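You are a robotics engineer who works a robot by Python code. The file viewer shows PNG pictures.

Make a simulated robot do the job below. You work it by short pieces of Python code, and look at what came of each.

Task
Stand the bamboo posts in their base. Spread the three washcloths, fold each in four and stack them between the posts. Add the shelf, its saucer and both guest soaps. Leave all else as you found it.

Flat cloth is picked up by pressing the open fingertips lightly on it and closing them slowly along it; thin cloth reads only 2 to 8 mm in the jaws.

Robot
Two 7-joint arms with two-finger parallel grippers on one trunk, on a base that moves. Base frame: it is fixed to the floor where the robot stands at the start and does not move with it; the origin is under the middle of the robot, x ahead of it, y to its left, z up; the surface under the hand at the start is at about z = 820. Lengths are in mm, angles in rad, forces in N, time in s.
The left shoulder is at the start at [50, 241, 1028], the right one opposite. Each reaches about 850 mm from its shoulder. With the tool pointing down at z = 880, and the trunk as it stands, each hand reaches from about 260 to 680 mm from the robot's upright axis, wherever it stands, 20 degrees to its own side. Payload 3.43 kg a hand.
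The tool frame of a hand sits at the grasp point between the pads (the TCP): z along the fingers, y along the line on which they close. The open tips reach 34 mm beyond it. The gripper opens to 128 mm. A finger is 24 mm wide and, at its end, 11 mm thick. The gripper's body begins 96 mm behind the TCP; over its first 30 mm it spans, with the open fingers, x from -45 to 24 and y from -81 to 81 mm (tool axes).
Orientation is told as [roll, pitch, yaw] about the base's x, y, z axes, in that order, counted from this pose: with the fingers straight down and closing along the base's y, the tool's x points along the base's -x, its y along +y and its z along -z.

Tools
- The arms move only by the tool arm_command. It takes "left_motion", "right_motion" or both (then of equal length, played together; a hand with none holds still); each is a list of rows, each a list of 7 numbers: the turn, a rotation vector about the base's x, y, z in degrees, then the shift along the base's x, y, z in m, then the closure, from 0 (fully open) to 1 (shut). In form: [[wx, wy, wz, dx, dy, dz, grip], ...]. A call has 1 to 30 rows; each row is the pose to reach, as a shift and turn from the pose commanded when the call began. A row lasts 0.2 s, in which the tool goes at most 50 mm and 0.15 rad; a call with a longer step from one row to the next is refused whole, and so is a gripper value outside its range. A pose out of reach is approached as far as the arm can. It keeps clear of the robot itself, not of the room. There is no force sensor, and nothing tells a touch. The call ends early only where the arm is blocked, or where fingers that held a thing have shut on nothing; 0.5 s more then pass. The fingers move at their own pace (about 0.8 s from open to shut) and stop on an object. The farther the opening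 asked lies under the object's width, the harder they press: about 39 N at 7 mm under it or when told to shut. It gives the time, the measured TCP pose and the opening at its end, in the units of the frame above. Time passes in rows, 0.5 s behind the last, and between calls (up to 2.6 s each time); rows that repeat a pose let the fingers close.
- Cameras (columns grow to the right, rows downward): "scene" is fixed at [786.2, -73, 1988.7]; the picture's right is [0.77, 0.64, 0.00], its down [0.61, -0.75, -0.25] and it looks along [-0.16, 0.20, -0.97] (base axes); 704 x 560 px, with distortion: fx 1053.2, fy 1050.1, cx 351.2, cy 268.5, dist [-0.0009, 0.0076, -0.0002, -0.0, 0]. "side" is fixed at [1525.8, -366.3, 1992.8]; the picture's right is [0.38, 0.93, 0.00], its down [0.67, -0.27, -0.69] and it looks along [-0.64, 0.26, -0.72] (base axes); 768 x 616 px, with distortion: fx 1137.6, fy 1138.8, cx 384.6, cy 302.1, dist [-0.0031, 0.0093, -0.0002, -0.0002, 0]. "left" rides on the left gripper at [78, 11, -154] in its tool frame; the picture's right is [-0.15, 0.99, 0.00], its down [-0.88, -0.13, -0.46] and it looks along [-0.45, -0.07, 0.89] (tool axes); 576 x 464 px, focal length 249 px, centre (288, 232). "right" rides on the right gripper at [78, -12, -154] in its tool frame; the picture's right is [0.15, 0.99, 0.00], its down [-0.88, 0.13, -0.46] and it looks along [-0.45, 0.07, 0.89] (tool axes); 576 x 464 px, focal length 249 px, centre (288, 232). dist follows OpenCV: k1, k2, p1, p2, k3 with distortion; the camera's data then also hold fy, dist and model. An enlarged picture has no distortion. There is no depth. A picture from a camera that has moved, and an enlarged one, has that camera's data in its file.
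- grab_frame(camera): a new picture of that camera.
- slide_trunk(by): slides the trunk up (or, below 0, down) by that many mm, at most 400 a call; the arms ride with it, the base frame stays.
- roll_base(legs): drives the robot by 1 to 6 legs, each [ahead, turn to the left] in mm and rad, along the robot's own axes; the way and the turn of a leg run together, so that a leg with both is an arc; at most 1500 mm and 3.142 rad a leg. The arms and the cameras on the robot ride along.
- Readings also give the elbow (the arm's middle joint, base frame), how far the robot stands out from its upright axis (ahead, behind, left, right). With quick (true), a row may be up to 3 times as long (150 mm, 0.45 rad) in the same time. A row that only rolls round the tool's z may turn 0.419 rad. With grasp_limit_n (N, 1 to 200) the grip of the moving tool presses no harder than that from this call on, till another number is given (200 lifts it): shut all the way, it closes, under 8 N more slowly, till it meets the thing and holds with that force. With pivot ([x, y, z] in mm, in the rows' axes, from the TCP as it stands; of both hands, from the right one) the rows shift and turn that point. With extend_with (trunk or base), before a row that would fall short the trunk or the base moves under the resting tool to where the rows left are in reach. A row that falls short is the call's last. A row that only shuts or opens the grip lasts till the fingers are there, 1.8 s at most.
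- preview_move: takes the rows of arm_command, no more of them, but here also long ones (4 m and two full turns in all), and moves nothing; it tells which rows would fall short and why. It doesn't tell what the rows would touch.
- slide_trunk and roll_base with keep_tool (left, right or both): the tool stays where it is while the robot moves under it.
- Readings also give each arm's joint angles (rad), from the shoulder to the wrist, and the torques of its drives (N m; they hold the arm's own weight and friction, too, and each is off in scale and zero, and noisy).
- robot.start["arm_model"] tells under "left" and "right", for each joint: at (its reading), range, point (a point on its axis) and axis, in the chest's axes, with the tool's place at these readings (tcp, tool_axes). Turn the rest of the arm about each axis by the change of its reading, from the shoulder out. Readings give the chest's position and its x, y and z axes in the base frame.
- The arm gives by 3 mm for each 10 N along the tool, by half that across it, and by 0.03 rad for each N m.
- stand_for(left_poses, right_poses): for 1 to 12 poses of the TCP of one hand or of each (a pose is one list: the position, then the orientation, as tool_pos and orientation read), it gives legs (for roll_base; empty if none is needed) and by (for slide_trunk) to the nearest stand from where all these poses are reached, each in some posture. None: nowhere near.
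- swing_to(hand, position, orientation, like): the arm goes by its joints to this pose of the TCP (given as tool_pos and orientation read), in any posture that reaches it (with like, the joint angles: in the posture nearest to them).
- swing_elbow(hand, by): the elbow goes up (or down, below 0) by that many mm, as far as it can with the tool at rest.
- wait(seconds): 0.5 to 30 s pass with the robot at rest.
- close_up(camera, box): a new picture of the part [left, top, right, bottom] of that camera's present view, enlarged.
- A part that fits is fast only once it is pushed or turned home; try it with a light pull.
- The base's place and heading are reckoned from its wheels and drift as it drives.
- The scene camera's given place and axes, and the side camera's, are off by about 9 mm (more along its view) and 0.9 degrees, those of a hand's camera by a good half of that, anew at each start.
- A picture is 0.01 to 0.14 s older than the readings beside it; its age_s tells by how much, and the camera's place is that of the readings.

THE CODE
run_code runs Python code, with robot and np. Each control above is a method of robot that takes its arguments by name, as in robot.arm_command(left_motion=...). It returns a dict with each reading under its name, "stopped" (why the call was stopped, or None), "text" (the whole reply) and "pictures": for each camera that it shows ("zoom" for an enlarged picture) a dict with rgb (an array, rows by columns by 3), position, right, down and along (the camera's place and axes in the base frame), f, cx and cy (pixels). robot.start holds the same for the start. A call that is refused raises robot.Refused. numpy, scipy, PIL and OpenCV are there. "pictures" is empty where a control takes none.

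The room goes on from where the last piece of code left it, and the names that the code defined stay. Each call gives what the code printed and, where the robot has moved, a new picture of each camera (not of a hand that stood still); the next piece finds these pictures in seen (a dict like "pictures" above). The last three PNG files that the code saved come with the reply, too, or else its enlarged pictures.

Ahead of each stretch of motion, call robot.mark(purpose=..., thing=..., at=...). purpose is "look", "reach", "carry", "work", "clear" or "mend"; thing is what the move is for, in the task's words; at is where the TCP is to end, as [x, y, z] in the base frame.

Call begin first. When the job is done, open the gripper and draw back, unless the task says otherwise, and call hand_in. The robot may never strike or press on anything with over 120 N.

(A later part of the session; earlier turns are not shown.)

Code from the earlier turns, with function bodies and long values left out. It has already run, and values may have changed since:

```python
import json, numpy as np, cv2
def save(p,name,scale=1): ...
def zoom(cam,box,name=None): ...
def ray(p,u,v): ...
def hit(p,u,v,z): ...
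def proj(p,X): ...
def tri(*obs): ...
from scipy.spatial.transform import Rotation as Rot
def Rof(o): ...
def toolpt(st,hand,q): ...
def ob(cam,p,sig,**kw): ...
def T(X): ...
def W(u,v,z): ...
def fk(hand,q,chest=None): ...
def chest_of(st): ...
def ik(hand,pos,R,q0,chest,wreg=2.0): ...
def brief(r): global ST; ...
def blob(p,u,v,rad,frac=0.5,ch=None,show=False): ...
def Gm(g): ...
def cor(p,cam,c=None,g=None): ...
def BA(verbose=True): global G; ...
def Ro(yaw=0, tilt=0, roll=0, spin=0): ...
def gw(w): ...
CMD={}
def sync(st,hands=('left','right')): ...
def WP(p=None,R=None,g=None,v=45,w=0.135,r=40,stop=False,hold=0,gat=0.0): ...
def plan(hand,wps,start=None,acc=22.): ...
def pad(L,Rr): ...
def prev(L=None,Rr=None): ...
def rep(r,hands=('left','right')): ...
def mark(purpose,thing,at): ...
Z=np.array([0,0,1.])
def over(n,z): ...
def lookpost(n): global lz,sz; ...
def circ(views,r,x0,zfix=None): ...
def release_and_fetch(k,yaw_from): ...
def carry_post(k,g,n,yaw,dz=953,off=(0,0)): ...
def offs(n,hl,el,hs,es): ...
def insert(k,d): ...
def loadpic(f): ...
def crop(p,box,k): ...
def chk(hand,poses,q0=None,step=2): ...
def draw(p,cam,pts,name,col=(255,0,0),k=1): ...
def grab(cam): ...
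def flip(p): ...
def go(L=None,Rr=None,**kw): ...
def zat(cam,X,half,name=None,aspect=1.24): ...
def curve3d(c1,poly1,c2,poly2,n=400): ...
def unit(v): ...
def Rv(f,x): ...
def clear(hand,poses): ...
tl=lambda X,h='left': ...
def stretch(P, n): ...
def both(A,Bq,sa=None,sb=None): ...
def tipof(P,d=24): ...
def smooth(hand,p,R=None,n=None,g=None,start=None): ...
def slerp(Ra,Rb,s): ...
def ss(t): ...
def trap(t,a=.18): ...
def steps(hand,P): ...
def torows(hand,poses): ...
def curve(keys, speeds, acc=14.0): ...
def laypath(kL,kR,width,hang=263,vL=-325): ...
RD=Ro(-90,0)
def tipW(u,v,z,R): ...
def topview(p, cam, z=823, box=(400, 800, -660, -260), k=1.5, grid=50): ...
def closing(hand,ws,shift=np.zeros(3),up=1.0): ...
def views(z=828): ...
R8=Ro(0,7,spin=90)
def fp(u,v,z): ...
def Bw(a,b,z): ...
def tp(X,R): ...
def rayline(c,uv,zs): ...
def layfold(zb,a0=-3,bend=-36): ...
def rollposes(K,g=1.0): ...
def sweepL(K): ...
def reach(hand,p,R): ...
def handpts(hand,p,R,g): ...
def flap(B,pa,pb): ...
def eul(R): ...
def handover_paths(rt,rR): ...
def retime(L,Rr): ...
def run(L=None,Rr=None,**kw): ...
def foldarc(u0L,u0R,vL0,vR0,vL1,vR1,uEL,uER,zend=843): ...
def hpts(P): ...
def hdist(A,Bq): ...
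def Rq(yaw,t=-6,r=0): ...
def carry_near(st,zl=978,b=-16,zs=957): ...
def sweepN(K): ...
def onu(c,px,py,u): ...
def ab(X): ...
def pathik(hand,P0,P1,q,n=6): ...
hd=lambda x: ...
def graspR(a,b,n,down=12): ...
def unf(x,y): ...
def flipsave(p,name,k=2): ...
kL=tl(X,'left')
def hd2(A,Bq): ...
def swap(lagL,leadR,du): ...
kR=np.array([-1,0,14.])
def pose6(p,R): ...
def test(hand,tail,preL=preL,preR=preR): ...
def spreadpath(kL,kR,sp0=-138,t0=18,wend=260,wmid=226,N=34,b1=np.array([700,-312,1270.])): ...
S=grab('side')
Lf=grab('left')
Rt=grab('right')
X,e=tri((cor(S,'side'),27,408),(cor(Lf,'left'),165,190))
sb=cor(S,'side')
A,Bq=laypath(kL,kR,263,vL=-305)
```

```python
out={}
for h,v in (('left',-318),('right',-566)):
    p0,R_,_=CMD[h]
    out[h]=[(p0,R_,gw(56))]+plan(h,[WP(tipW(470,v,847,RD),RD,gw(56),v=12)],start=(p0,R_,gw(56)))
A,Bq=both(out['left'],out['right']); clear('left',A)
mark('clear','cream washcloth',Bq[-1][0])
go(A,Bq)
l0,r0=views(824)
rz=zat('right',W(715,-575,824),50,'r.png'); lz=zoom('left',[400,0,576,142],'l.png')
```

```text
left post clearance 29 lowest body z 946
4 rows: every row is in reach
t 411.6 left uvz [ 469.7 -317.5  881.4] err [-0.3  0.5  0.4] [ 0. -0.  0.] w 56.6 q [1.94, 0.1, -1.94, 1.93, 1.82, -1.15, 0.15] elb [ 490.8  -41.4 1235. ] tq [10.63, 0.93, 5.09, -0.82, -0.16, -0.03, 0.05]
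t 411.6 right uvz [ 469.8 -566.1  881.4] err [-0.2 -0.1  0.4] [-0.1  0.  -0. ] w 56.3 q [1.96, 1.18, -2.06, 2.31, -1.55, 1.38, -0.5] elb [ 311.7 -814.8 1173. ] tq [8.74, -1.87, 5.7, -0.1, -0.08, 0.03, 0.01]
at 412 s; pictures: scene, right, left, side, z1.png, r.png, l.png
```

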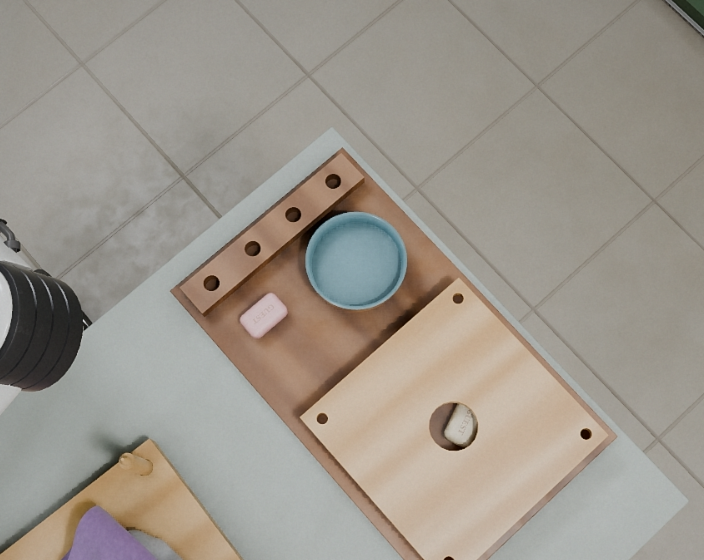

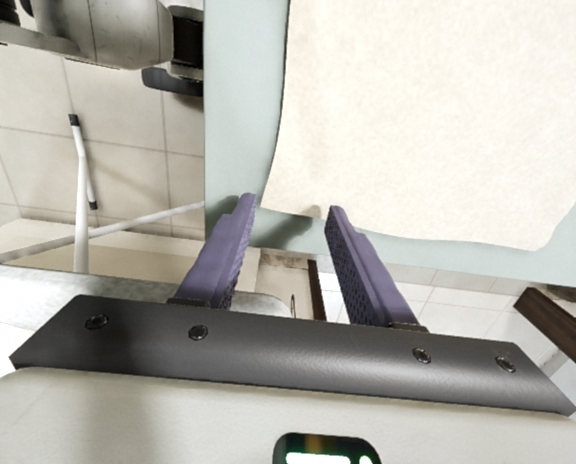

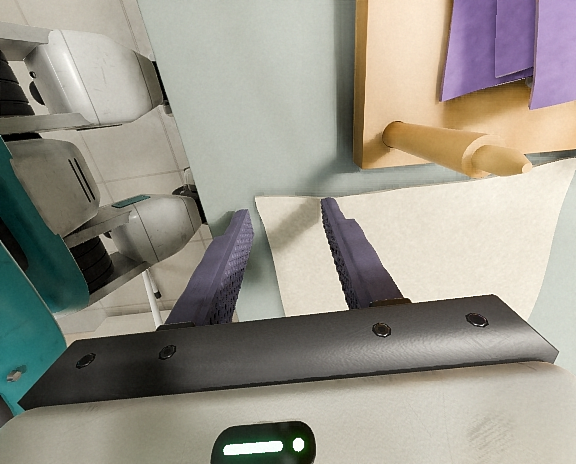

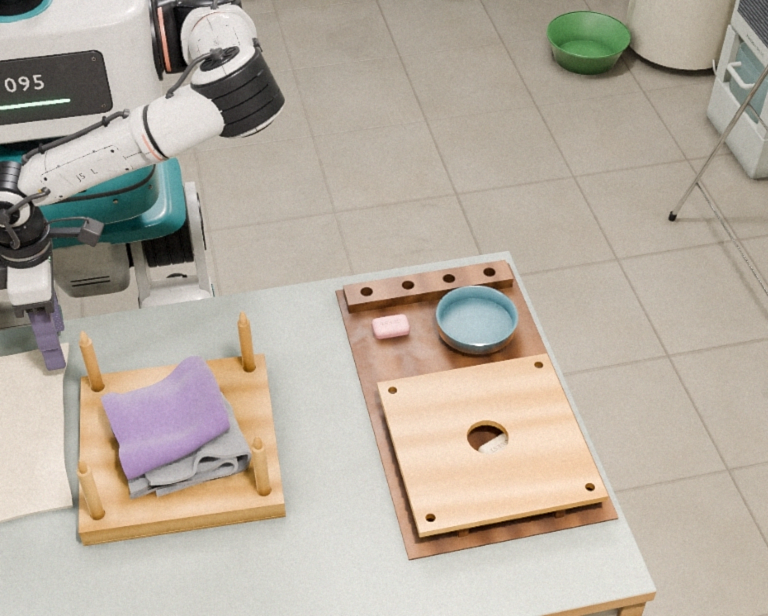

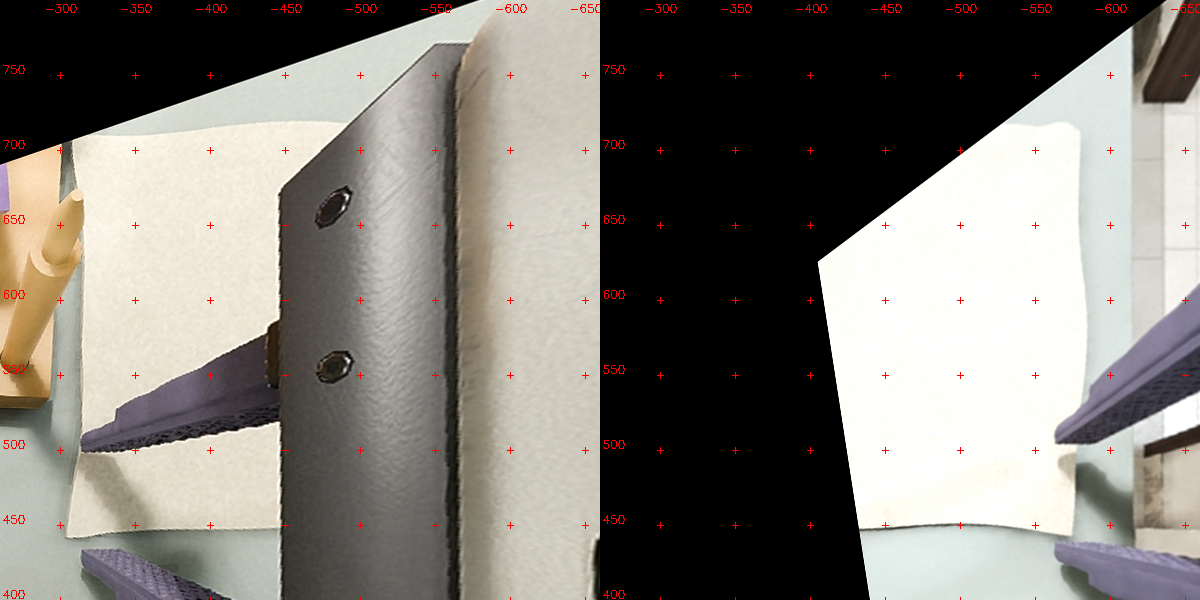

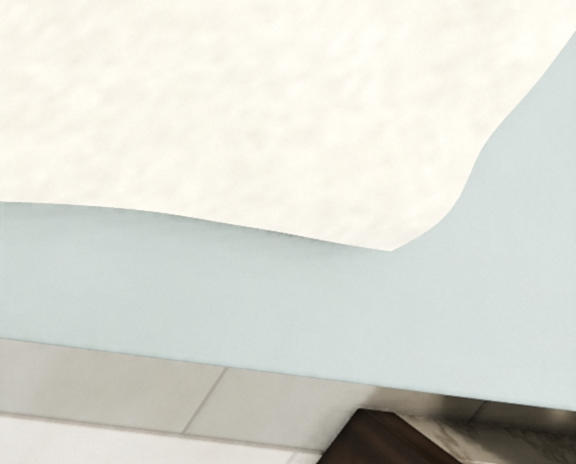

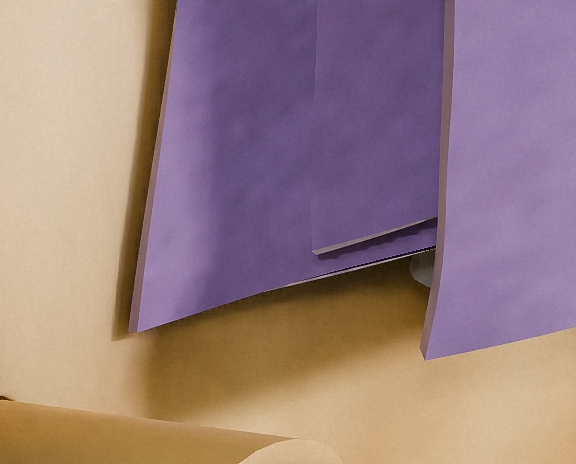

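```python
cl=cor(lz,'left')
for q,z in (((133,333),858),((315,252),868),((425,358),882)): print(ab(hit(cl,*q,z)))
tgL=tipW(467,-320,821,RD); tgR=tipW(469,-562,821.3,RD)
A=plan('left',[WP(tgL+Z*8,RD,gw(36),v=12,r=5),WP(tgL,RD,gw(36),v=5)]); Bq=plan('right',[WP(tgR+Z*8,RD,gw(36),v=12,r=5),WP(tgR,RD,gw(36),v=5)])
A,Bq=both(A,Bq); clear('left',A)
mark('reach','cream washcloth',tgR)
go(A,Bq)
ws=[30,24,18,12,6,0]
run(closing('left',ws)+[(tgL+Z,RD,1.0)],closing('right',ws)+[(tgR+Z,RD,1.0)],grasp_limit_n=25)
l0,r0=views(824); S=cor(grab('side'),'side')
```

```text
[-76. -80. 858.]
[-52. -70. 868.]
[-40. -87. 882.]
left post clearance 24 lowest body z 951
4 rows: every row is in reach
t 413.1 left uvz [ 468.1 -320.3  857.6] err [ 1.1 -0.3  2.6] [-0.2 -0.4  0. ] w 35.0 q [1.91, 0.08, -1.98, 1.92, 1.78, -1.11, 0.18] elb [ 493.3  -50.  1223. ] tq [8.45, 0.19, 3.23, 0.29, 0.29, -0.03, -0.03]
t 413.1 right uvz [ 469.3 -562.   857.2] err [0.3 0.  1.9] [-0.3 -0.2 -0. ] w 35.6 q [1.94, 1.15, -2.12, 2.31, -1.61, 1.32, -0.47] elb [ 320.2 -811.4 1168. ] tq [6.9, -0.96, 3.99, 0.51, 0.24, -0.04, -0.12]
STOPPED stopped in row 4 (left hand): the held thing left the tool; the commanded pose is now the measured one
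t 415.7 left uvz [ 469.  -320.4  858.7] err [0. 0. 0.] [0. 0. 0.] w 10.6 q [1.91, 0.08, -1.98, 1.92, 1.79, -1.11, 0.17] elb [ 494.1  -49.  1224. ] tq [9.59, 0.98, 4.84, -0.62, 0.24, -0.08, -0.03]
t 415.7 right uvz [ 469.6 -561.7  858.3] err [0. 0. 0.] [0. 0. 0.] w 12.4 q [1.94, 1.16, -2.11, 2.31, -1.6, 1.32, -0.47] elb [ 319.3 -811.5 1168. ] tq [8.14, -1.34, 4.89, 0.17, 0.15, -0.1, -0.09]
Traceback (most recent call last):
  File "code177", line 9, in <module>
    run(closing('left',ws)+[(tgL+Z,RD,1.0)],closing('right',ws)+[(tgR+Z,RD,1.0)],grasp_limit_n=25)
    ~~~^^^^^^^^^^^^^^^^^^^^^^^^^^^^^^^^^^^^^^^^^^^^^^^^^^^^^^^^^^^^^^^^^^^^^^^^^^^^^^^^^^^^^^^^^^^
  File "code101", line 16, in run
    L,Rr=retime(L,Rr); return _run(L,Rr,**kw)
                              ~~~~^^^^^^^^^^^
  File "code17", line 80, in run
    print('STOPPED',r['stopped']); sync(r,[h for h,X in (('left',L),('right',Rr)) if X]); rep(r); raise RuntimeError('stopped')
                                                                                                  ^^^^^^^^^^^^^^^^^^^^^^^^^^^^^
RuntimeError: stopped
at 416 s; pictures: scene, right, left, side
```

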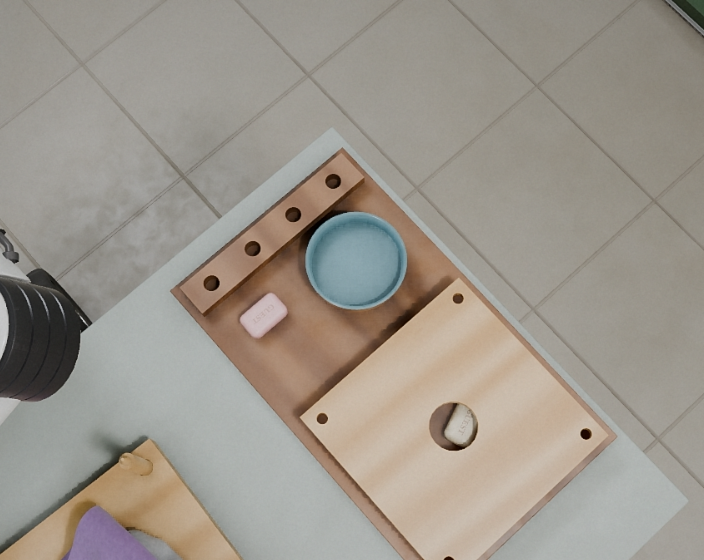

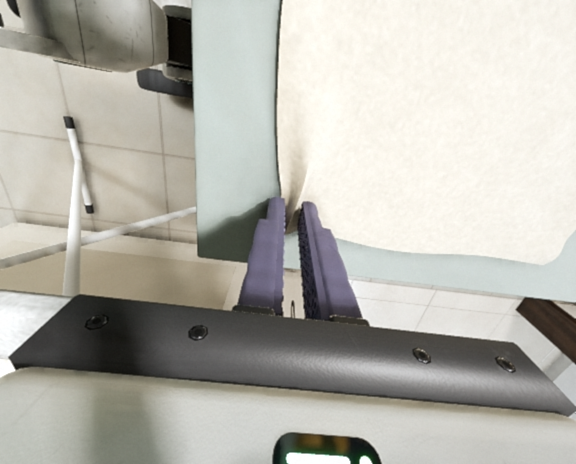

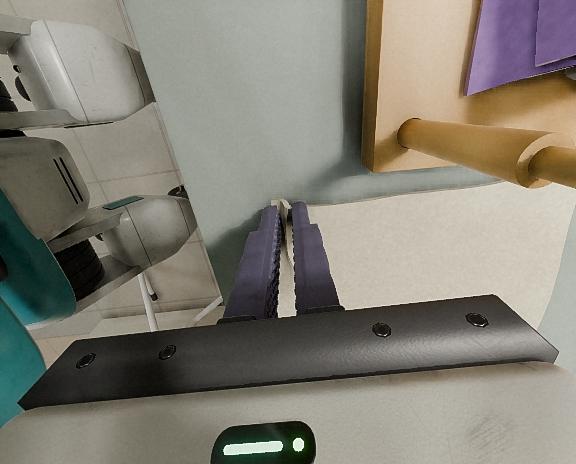

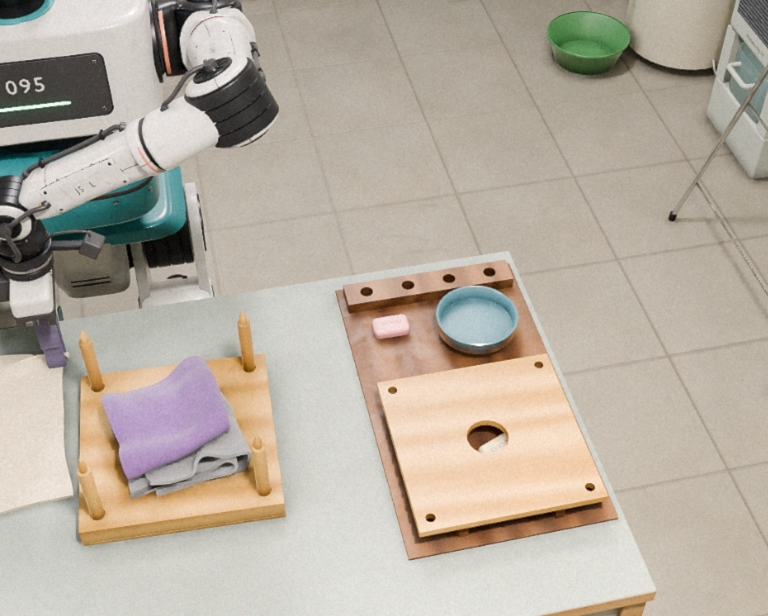

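```python
print(T(CMD['left'][0]),T(CMD['right'][0]))
run([(CMD['left'][0]-Z*0.5,RD,1.0)],[(CMD['right'][0]-Z*0.5,RD,1.0)],grasp_limit_n=25)
l0,r0=views(824); S=cor(grab('side'),'side')
lz=zat('left',CMD['left'][0]+RD[:,2]*30,35,'l.png'); rz=zat('right',CMD['right'][0]+RD[:,2]*30,35,'r.png')
```

```text
[ 469.  -320.4  858.7] [ 469.6 -561.7  858.3]
t 416.4 left uvz [ 469.5 -320.4  858.5] err [ 0.5 -0.   0.3] [-0.  -0.1 -0.1] w 4.6 q [1.91, 0.08, -1.98, 1.92, 1.79, -1.12, 0.16] elb [ 494.3  -50.  1223. ] tq [9.42, 1.16, 4.61, 0.03, 0.47, -0.32, -0.02]
t 416.4 right uvz [ 470.1 -561.6  857.9] err [0.5 0.1 0.1] [-0.  -0.3 -0.1] w 4.6 q [1.94, 1.16, -2.11, 2.31, -1.6, 1.32, -0.47] elb [ 319.3 -811.5 1168. ] tq [7.77, -1.62, 4.81, 0.0, 0.19, -0.01, -0.04]
at 416 s; pictures: scene, right, left, side, z1.png, l.png, r.png
```

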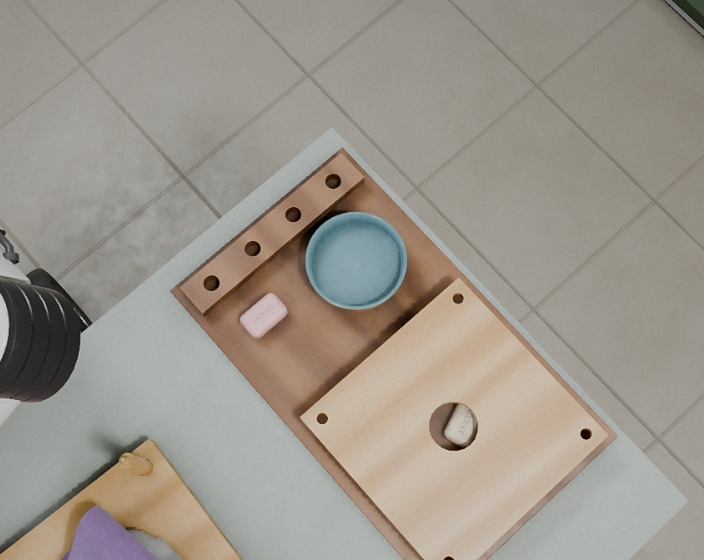

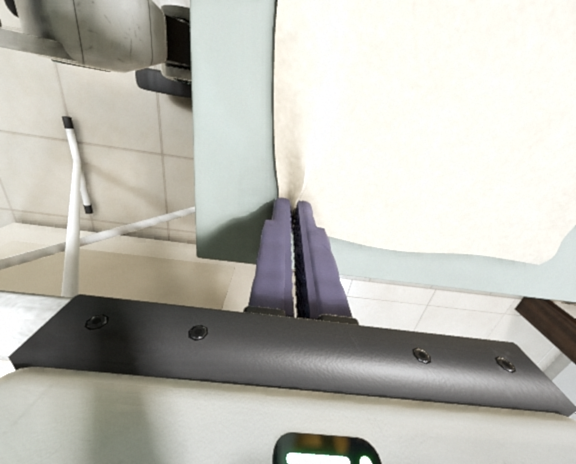

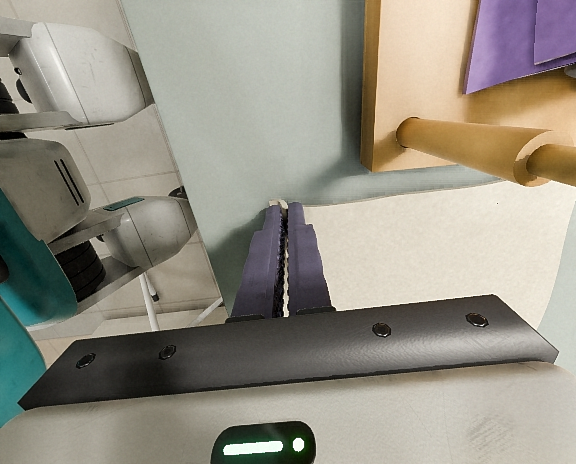

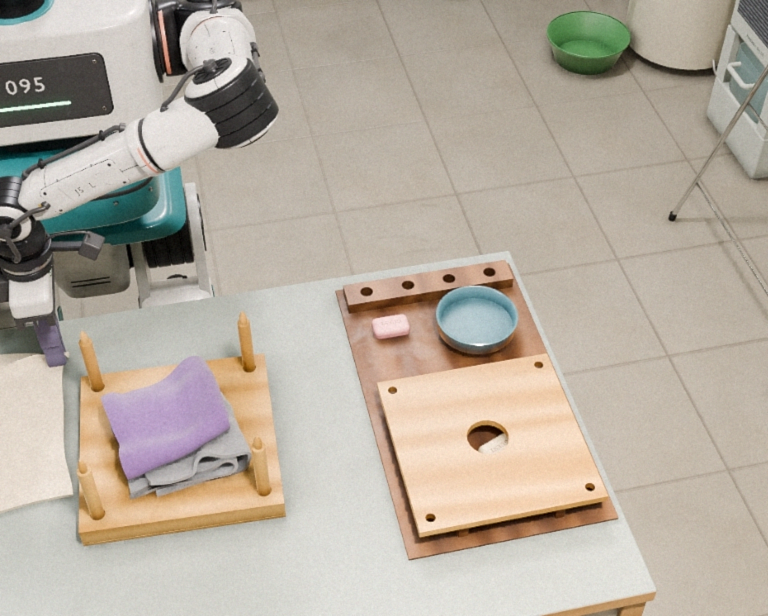

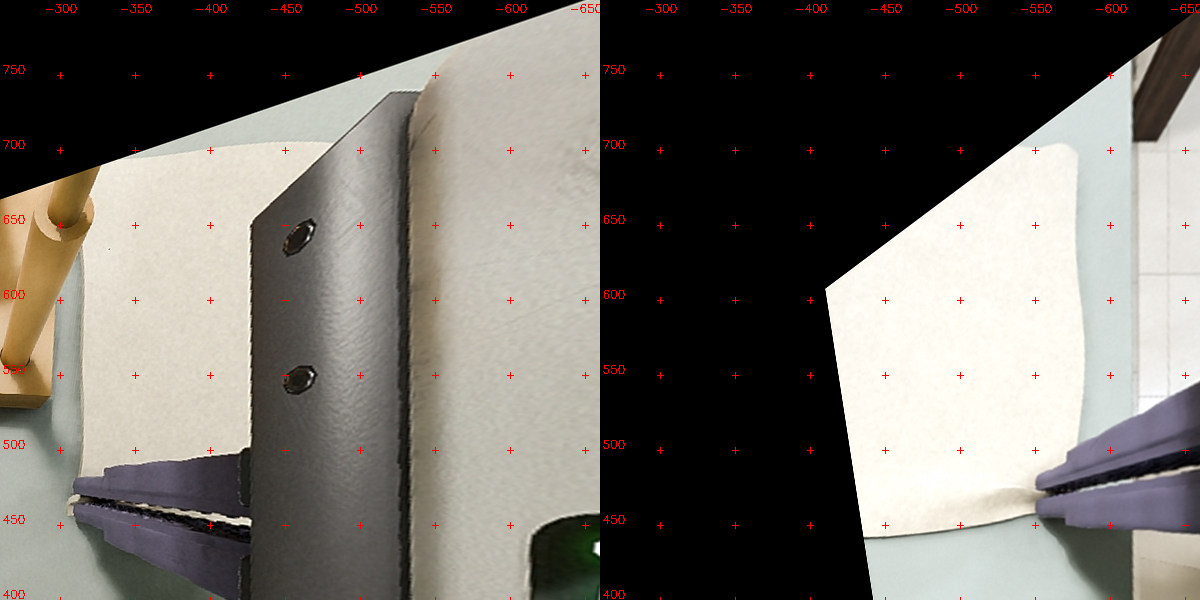

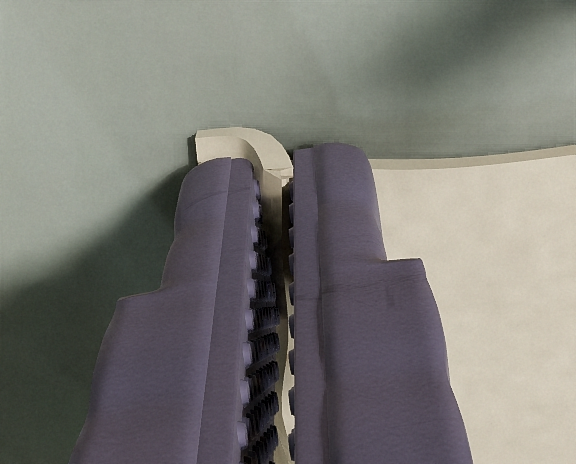

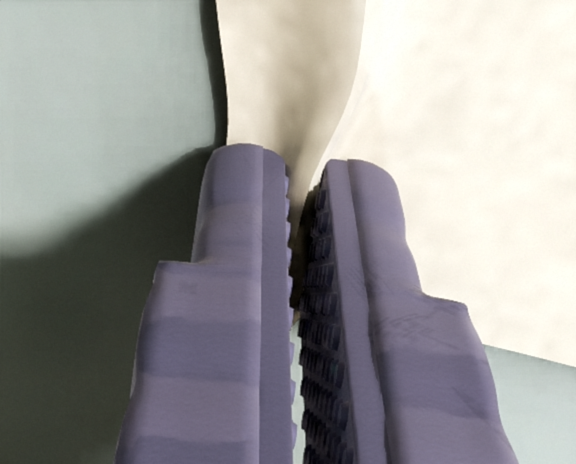

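```python
A,Bq=foldarc(469,469.6,-320.4,-561.7,-320,-565,645,648)
clear('left',A)
mark('work','cream washcloth',Bq[-1][0])
go(A,Bq)
l0,r0=views(828)
```

```text
left post clearance 15 lowest body z 959
14 rows: every row is in reach
t 419.7 left uvz [ 650.5 -320.4  876.1] err [-0.4 -0.4 -0.4] [-0.1  0.1 -0.1] w 4.6 q [1.69, -0.05, -1.89, 0.94, 2.01, -1.49, -0.64] elb [ 505.7  -89.6 1158. ] tq [14.76, 1.09, 4.24, -0.98, -0.04, -0.34, 0.05]
t 419.7 right uvz [ 653.8 -564.9  876.2] err [-0.1  0.1 -0.3] [-0.2 -0.3 -0. ] w 4.4 q [1.78, 0.66, -1.98, 1.33, -1.25, 1.48, -0.99] elb [ 439.  -712.2 1172. ] tq [14.99, 0.43, 5.73, -1.14, -0.15, 0.19, 0.0]
at 420 s; pictures: scene, right, left, side, z1.png
```

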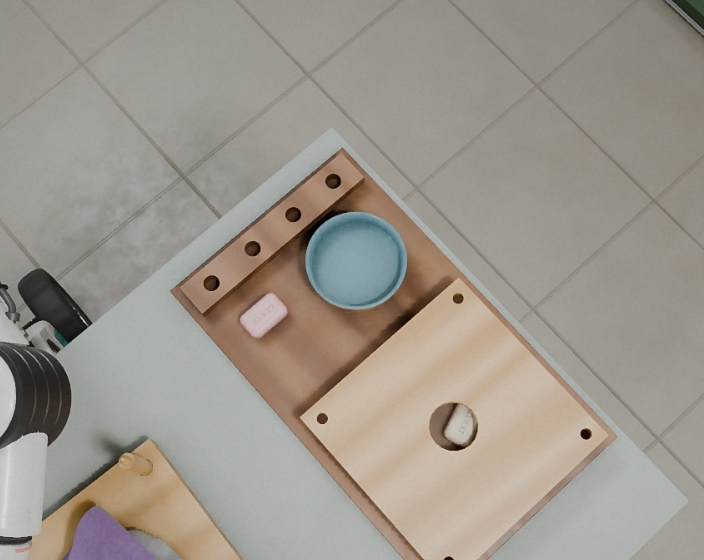

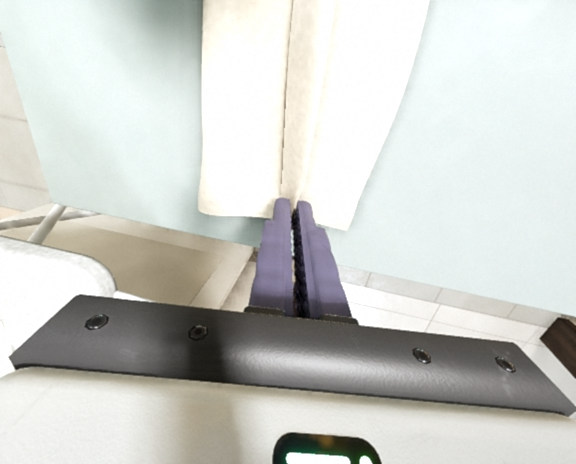

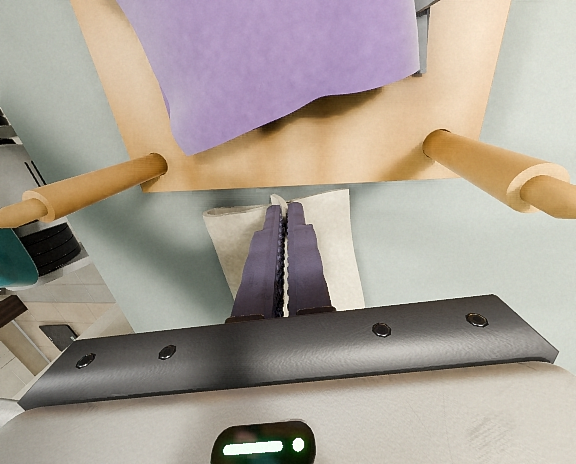

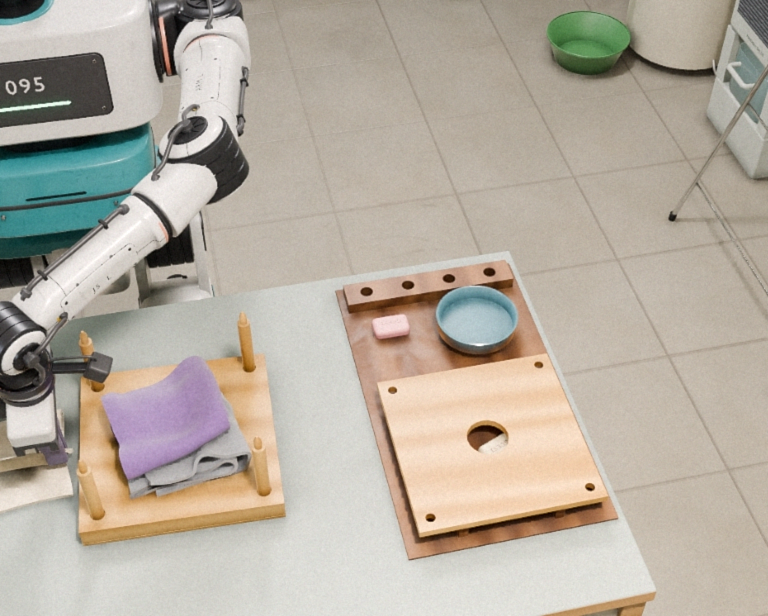

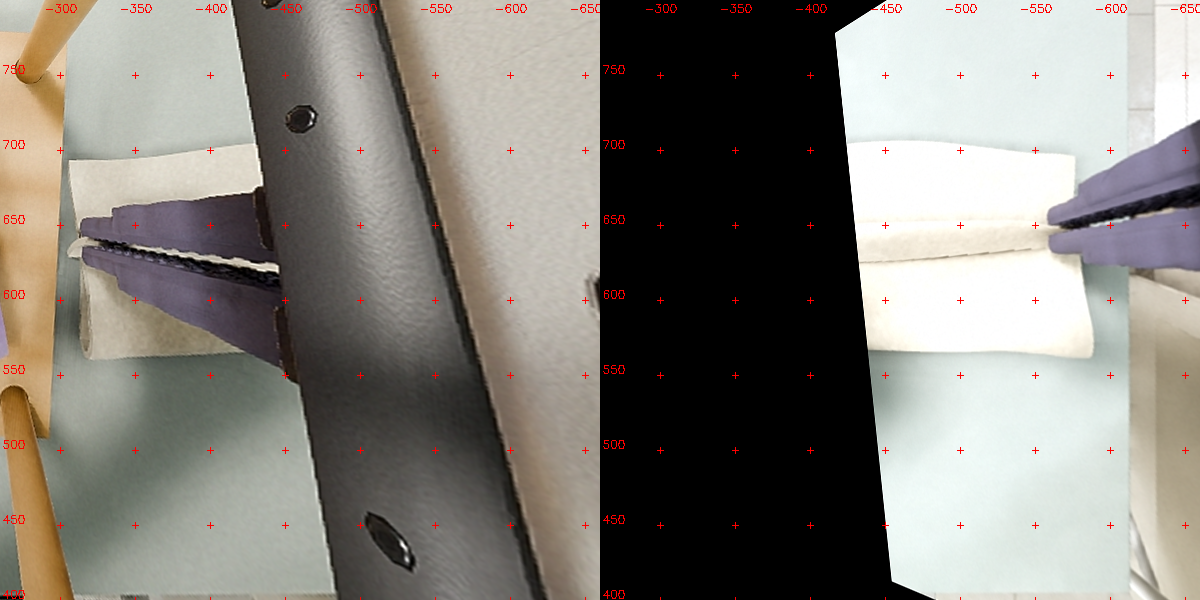

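```python
out={}
for h,v in (('left',-323),('right',-566)):
    p0,R_,_=CMD[h]
    out[h]=[(p0,R_,gw(40))]+plan(h,[WP(tipW(648,v,851,R8),R8,gw(90),v=12)],start=(p0,R_,gw(40)))
A,Bq=both(out['left'],out['right']); clear('left',A)
mark('clear','cream washcloth',Bq[-1][0])
go(A,Bq)
l0,r0=views(828)
lz=zat('left',W(650,-327,830),70,'l.png'); rz=zat('right',W(650,-530,830),90,'r.png')
```

```text
left post clearance 15 lowest body z 959
5 rows: every row is in reach
t 421.6 left uvz [ 643.7 -322.1  883.9] err [-0.2  0.9 -0.8] [-0.1  0.2  0. ] w 89.8 q [1.84, 0.05, -1.97, 1.37, 1.81, -1.22, -0.31] elb [ 499.5  -57.2 1202. ] tq [13.15, 0.44, 5.68, -1.91, -0.1, -0.15, -0.05]
t 421.6 right uvz [ 643.9 -565.5  884.6] err [ 0.1  0.5 -0.1] [-0.  -0.1 -0. ] w 89.6 q [1.9, 0.86, -2.04, 1.73, -1.48, 1.24, -0.76] elb [ 393.8 -759.  1187. ] tq [12.51, -1.11, 6.3, -1.66, 0.04, 0.02, -0.11]
at 422 s; pictures: scene, right, left, side, z1.png, l.png, r.png
```

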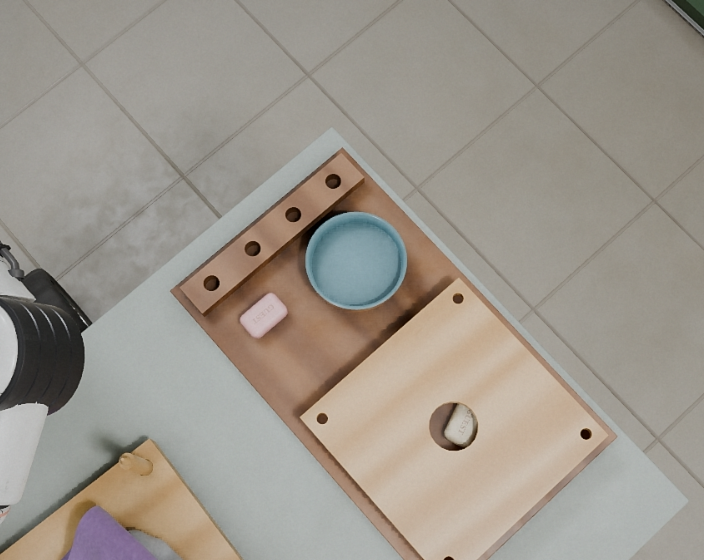

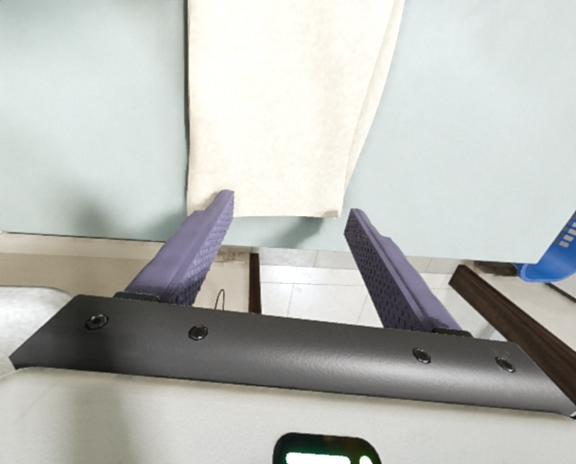

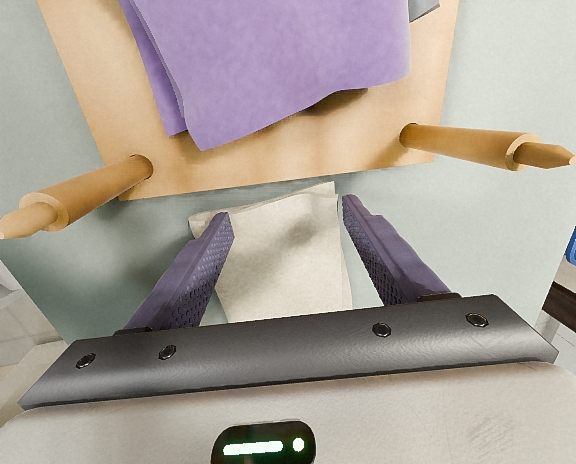

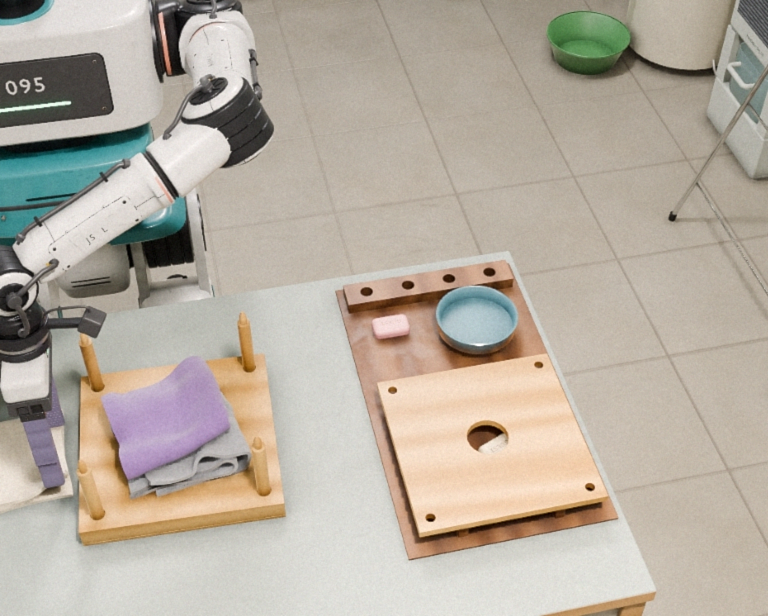

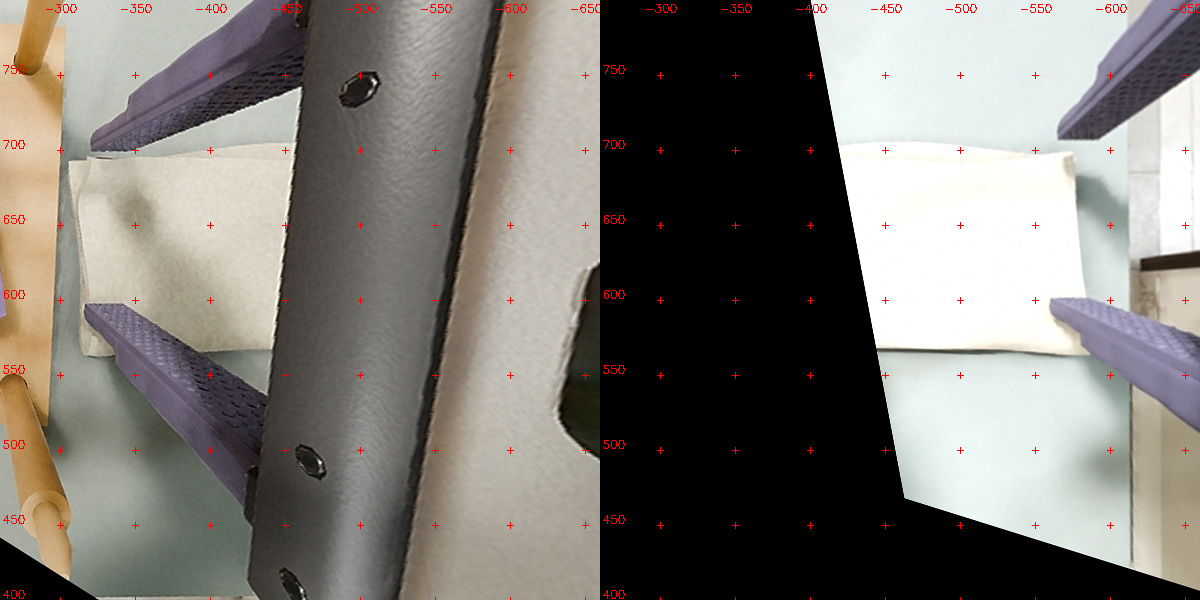

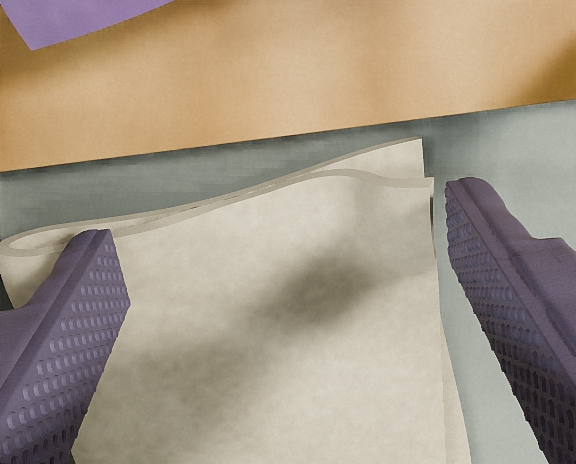

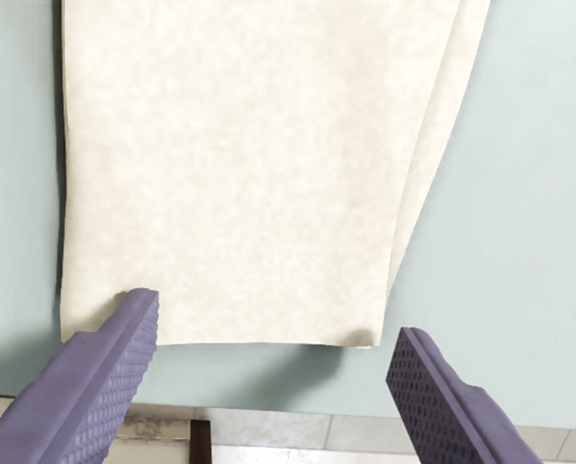

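```python
RP=Ro(0,10); tgL=tipW(646,-445,826.5,RP); RS=Ro(75,56,spin=180)
Bq=plan('right',[WP(CMD['right'][0]+W(-4,-14,70),Ro(90,12,spin=180),r=50,v=40),WP(W(625,-655,1090),RS,gw(100))])
A=plan('left',[WP(tipW(648,-352,886,R8),Ro(-82,6),gw(74),r=25,v=20),WP(tgL+Z*40+W(0,6,0),RP,r=25,v=25),WP(tgL+Z*8,RP,v=14,r=4),WP(tgL,RP,v=5)])
print(len(A),len(Bq)); chk('left',A); clear('left',A); print(min(hd2(A,Bq)))
YC=8
def Rc(y=YC,t=10,r=0): return Ro(y,t,roll=r)
st=(tgL+Z,RP,1.0)
L1=plan('left',[WP(tipW(646,-440,880,RP),RP,v=22,r=20),WP(tipW(650,-415,985,RP),RP,v=26,r=45),WP(tp(Bw(13,-140,1052),RP),Rc(2),v=28,r=60),WP(tp(Bw(13,120,1055),Rc()),Rc(),v=30,r=50),WP(tp(Bw(13,145,992),Rc()),Rc(),v=18)],start=st,acc=7)
def sweepC(K): return [(tp(Bw(a,b,z),Rc(YC,t,r_)),Rc(YC,t,r_),1.0) for a,b,z,t,r_ in K]
Sq=sweepC(curve([[13,145,992,10,0],[13,100,984,10,0],[13,40,985,10,0],[13,-15,966,10,0],[13,-41,936,10,0],[13,-52,911,10,0]],[12,16,18,16,13,8]))
print(len(L1),len(Sq)); chk('left',A+L1+Sq); clear('left',L1+Sq); pv=prev(A,Bq); pv=prev(A+L1[:12],Bq); pv=prev(A+L1+Sq,Bq)
```

```text
18 10
left ik worst 0.0 q [1.8, -0.38, -2.09, 0.93, 1.95, -1.18, 1.24] elbow [ 472.7 -186.5 1179.3]
left post clearance 41 lowest body z 950
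104
25 17
left ik worst 0.0 q [2.06, 0.29, -2.07, 1.57, 1.89, -1.21, 1.3] elbow [ 471.2   16.5 1259.9]
left post clearance 70 lowest body z 961
18 rows: every row is in reach
30 rows: every row is in reach
60 rows: every row is in reach
at 422 s; pictures: scene, side
```

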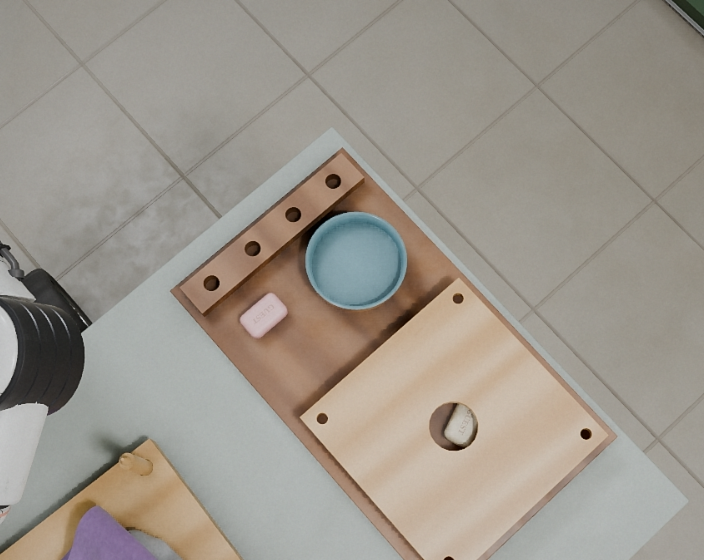

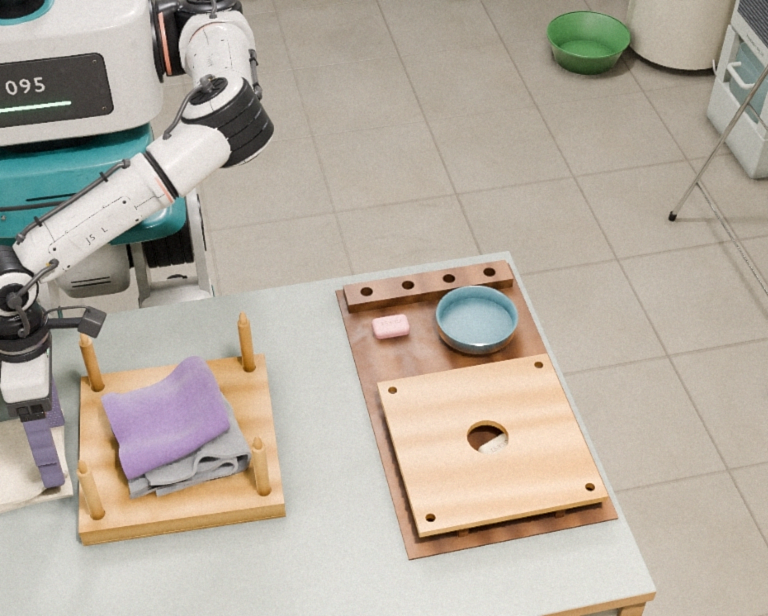

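```python
mark('reach','cream washcloth',tgL)
r=run(A,Bq)
err=T(np.array(r['left_tool_pos'])-tgL); print(err)
assert abs(err[1])<3 and 0.3<err[2]<5
try: run(closing('left',[66,58,50,42,34,26,18,10,0])+[(tgL+Z,RP,1.0)],None,grasp_limit_n=25)
except RuntimeError: run([(CMD['left'][0]-Z*0.5,RP,1.0)],None,grasp_limit_n=25)
l0=grab('left'); save(topview(l0,'left',825,box=(520,760,-620,-280),k=2.5),'z1.png')
rz=zat('right',tipW(646,-445,826,RP)+RP[:,2]*34,120,'r.png')
```

```text
t 426.3 left uvz [ 639.9 -444.6  861.9] err [-0.2  0.4  1.9] [-0.1  0.1  0.1] w 73.7 q [1.48, -0.3, -1.55, 0.93, 1.31, -1.5, 1.25] elb [ 485.7 -166.8 1100. ] tq [10.63, -1.79, 3.57, 0.5, 0.02, 0.14, -0.01]
t 426.3 right uvz [ 624.4 -654.7 1090. ] err [-0.6  0.3  0. ] [-0.4  0.1 -0.2] w 99.6 q [1.92, 1.3, -1.7, 1.34, -0.61, 1.46, -1.24] elb [ 280.4 -827.9 1158. ] tq [9.24, -2.53, 6.51, -0.31, 0.9, -0.3, 0.01]
[-0.2  0.4  1.9]
t 431.6 left uvz [ 639.9 -445.7  862.7] err [-0.2 -0.7  1.7] [-0.5  0.1  0.1] w 8.2 q [1.5, -0.3, -1.58, 0.94, 1.34, -1.48, 1.26] elb [ 486.4 -164.7 1105. ] tq [10.77, -0.51, 3.49, 0.53, 0.08, -0.6, -0.01]
at 432 s; pictures: scene, right, left, side, z1.png, r.png
```

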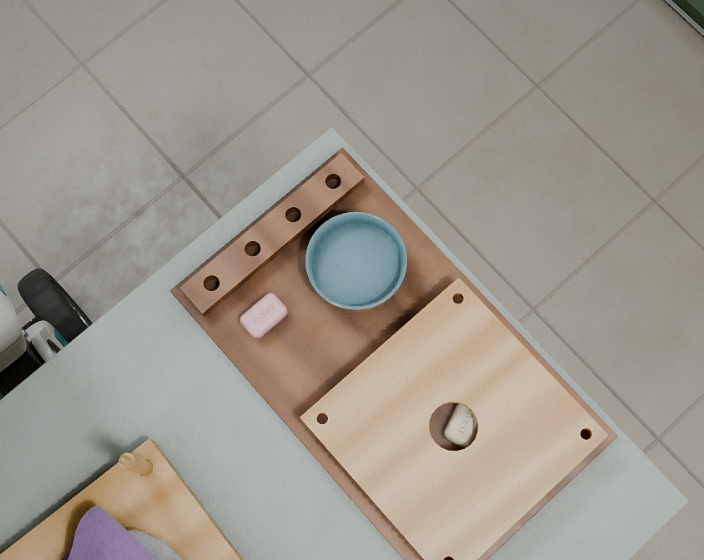

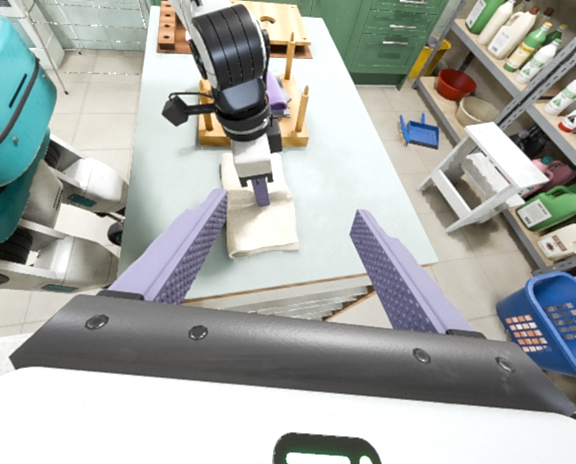

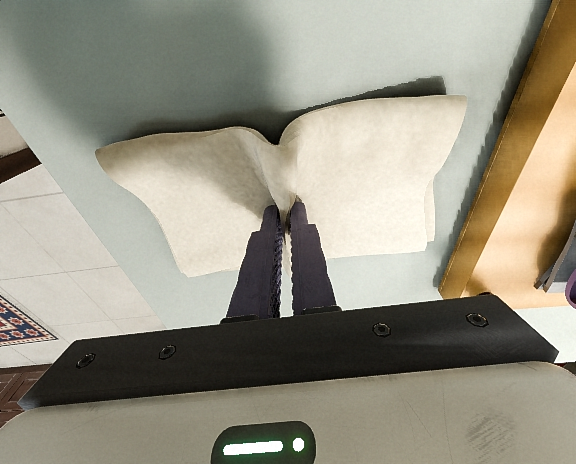

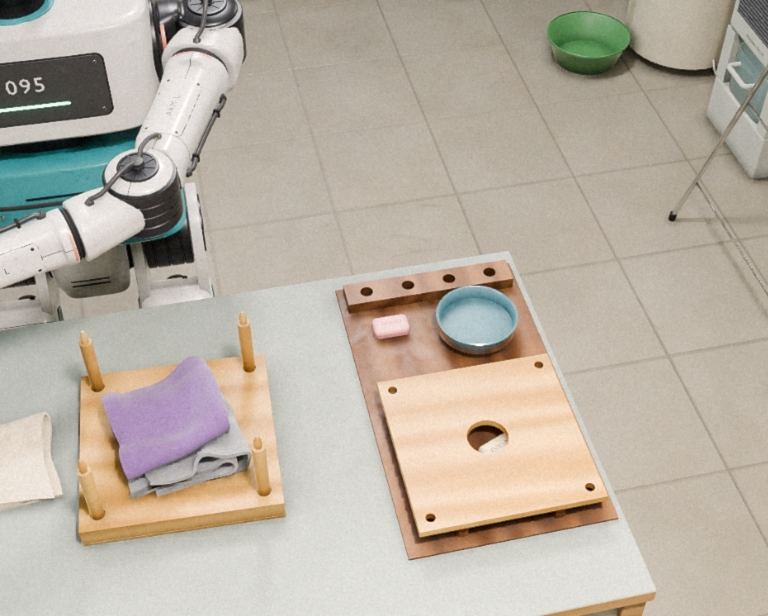

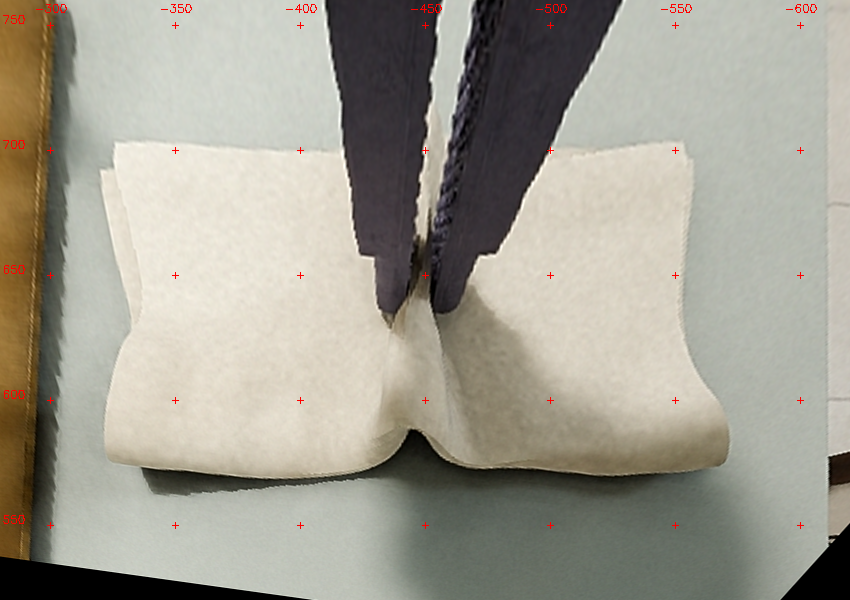

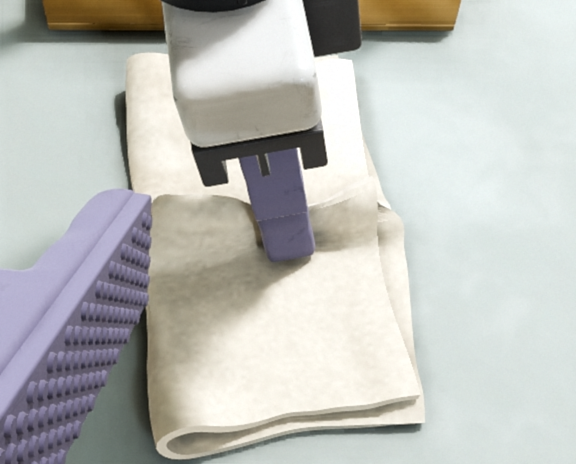

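```python
L0=plan('left',[WP(tipW(646,-441,880,RP),RP,v=20,r=25),WP(tipW(650,-418,985,RP),RP,v=24)],acc=9)
mark('carry','cream washcloth',tp(Bw(13,-52,911),Rc()))
go(L0,None)
Xh=W(645,-418,920)
rz=zat('right',Xh,130,'r.png'); lz=zat('left',Xh,120,'l.png')
```

```text
9 rows: every row is in reach
t 433.8 left uvz [ 643.9 -417.6 1018.1] err [-0.2  0.4 -0.4] [-0.2  0.2  0.1] w 7.9 q [1.76, -0.24, -1.39, 0.96, 1.48, -1.73, 1.21] elb [ 487.7 -147.2 1184. ] tq [13.65, 0.97, 4.85, -0.09, -0.24, -0.03, -0.03]
at 436 s; pictures: scene, left, side, r.png, l.png
```

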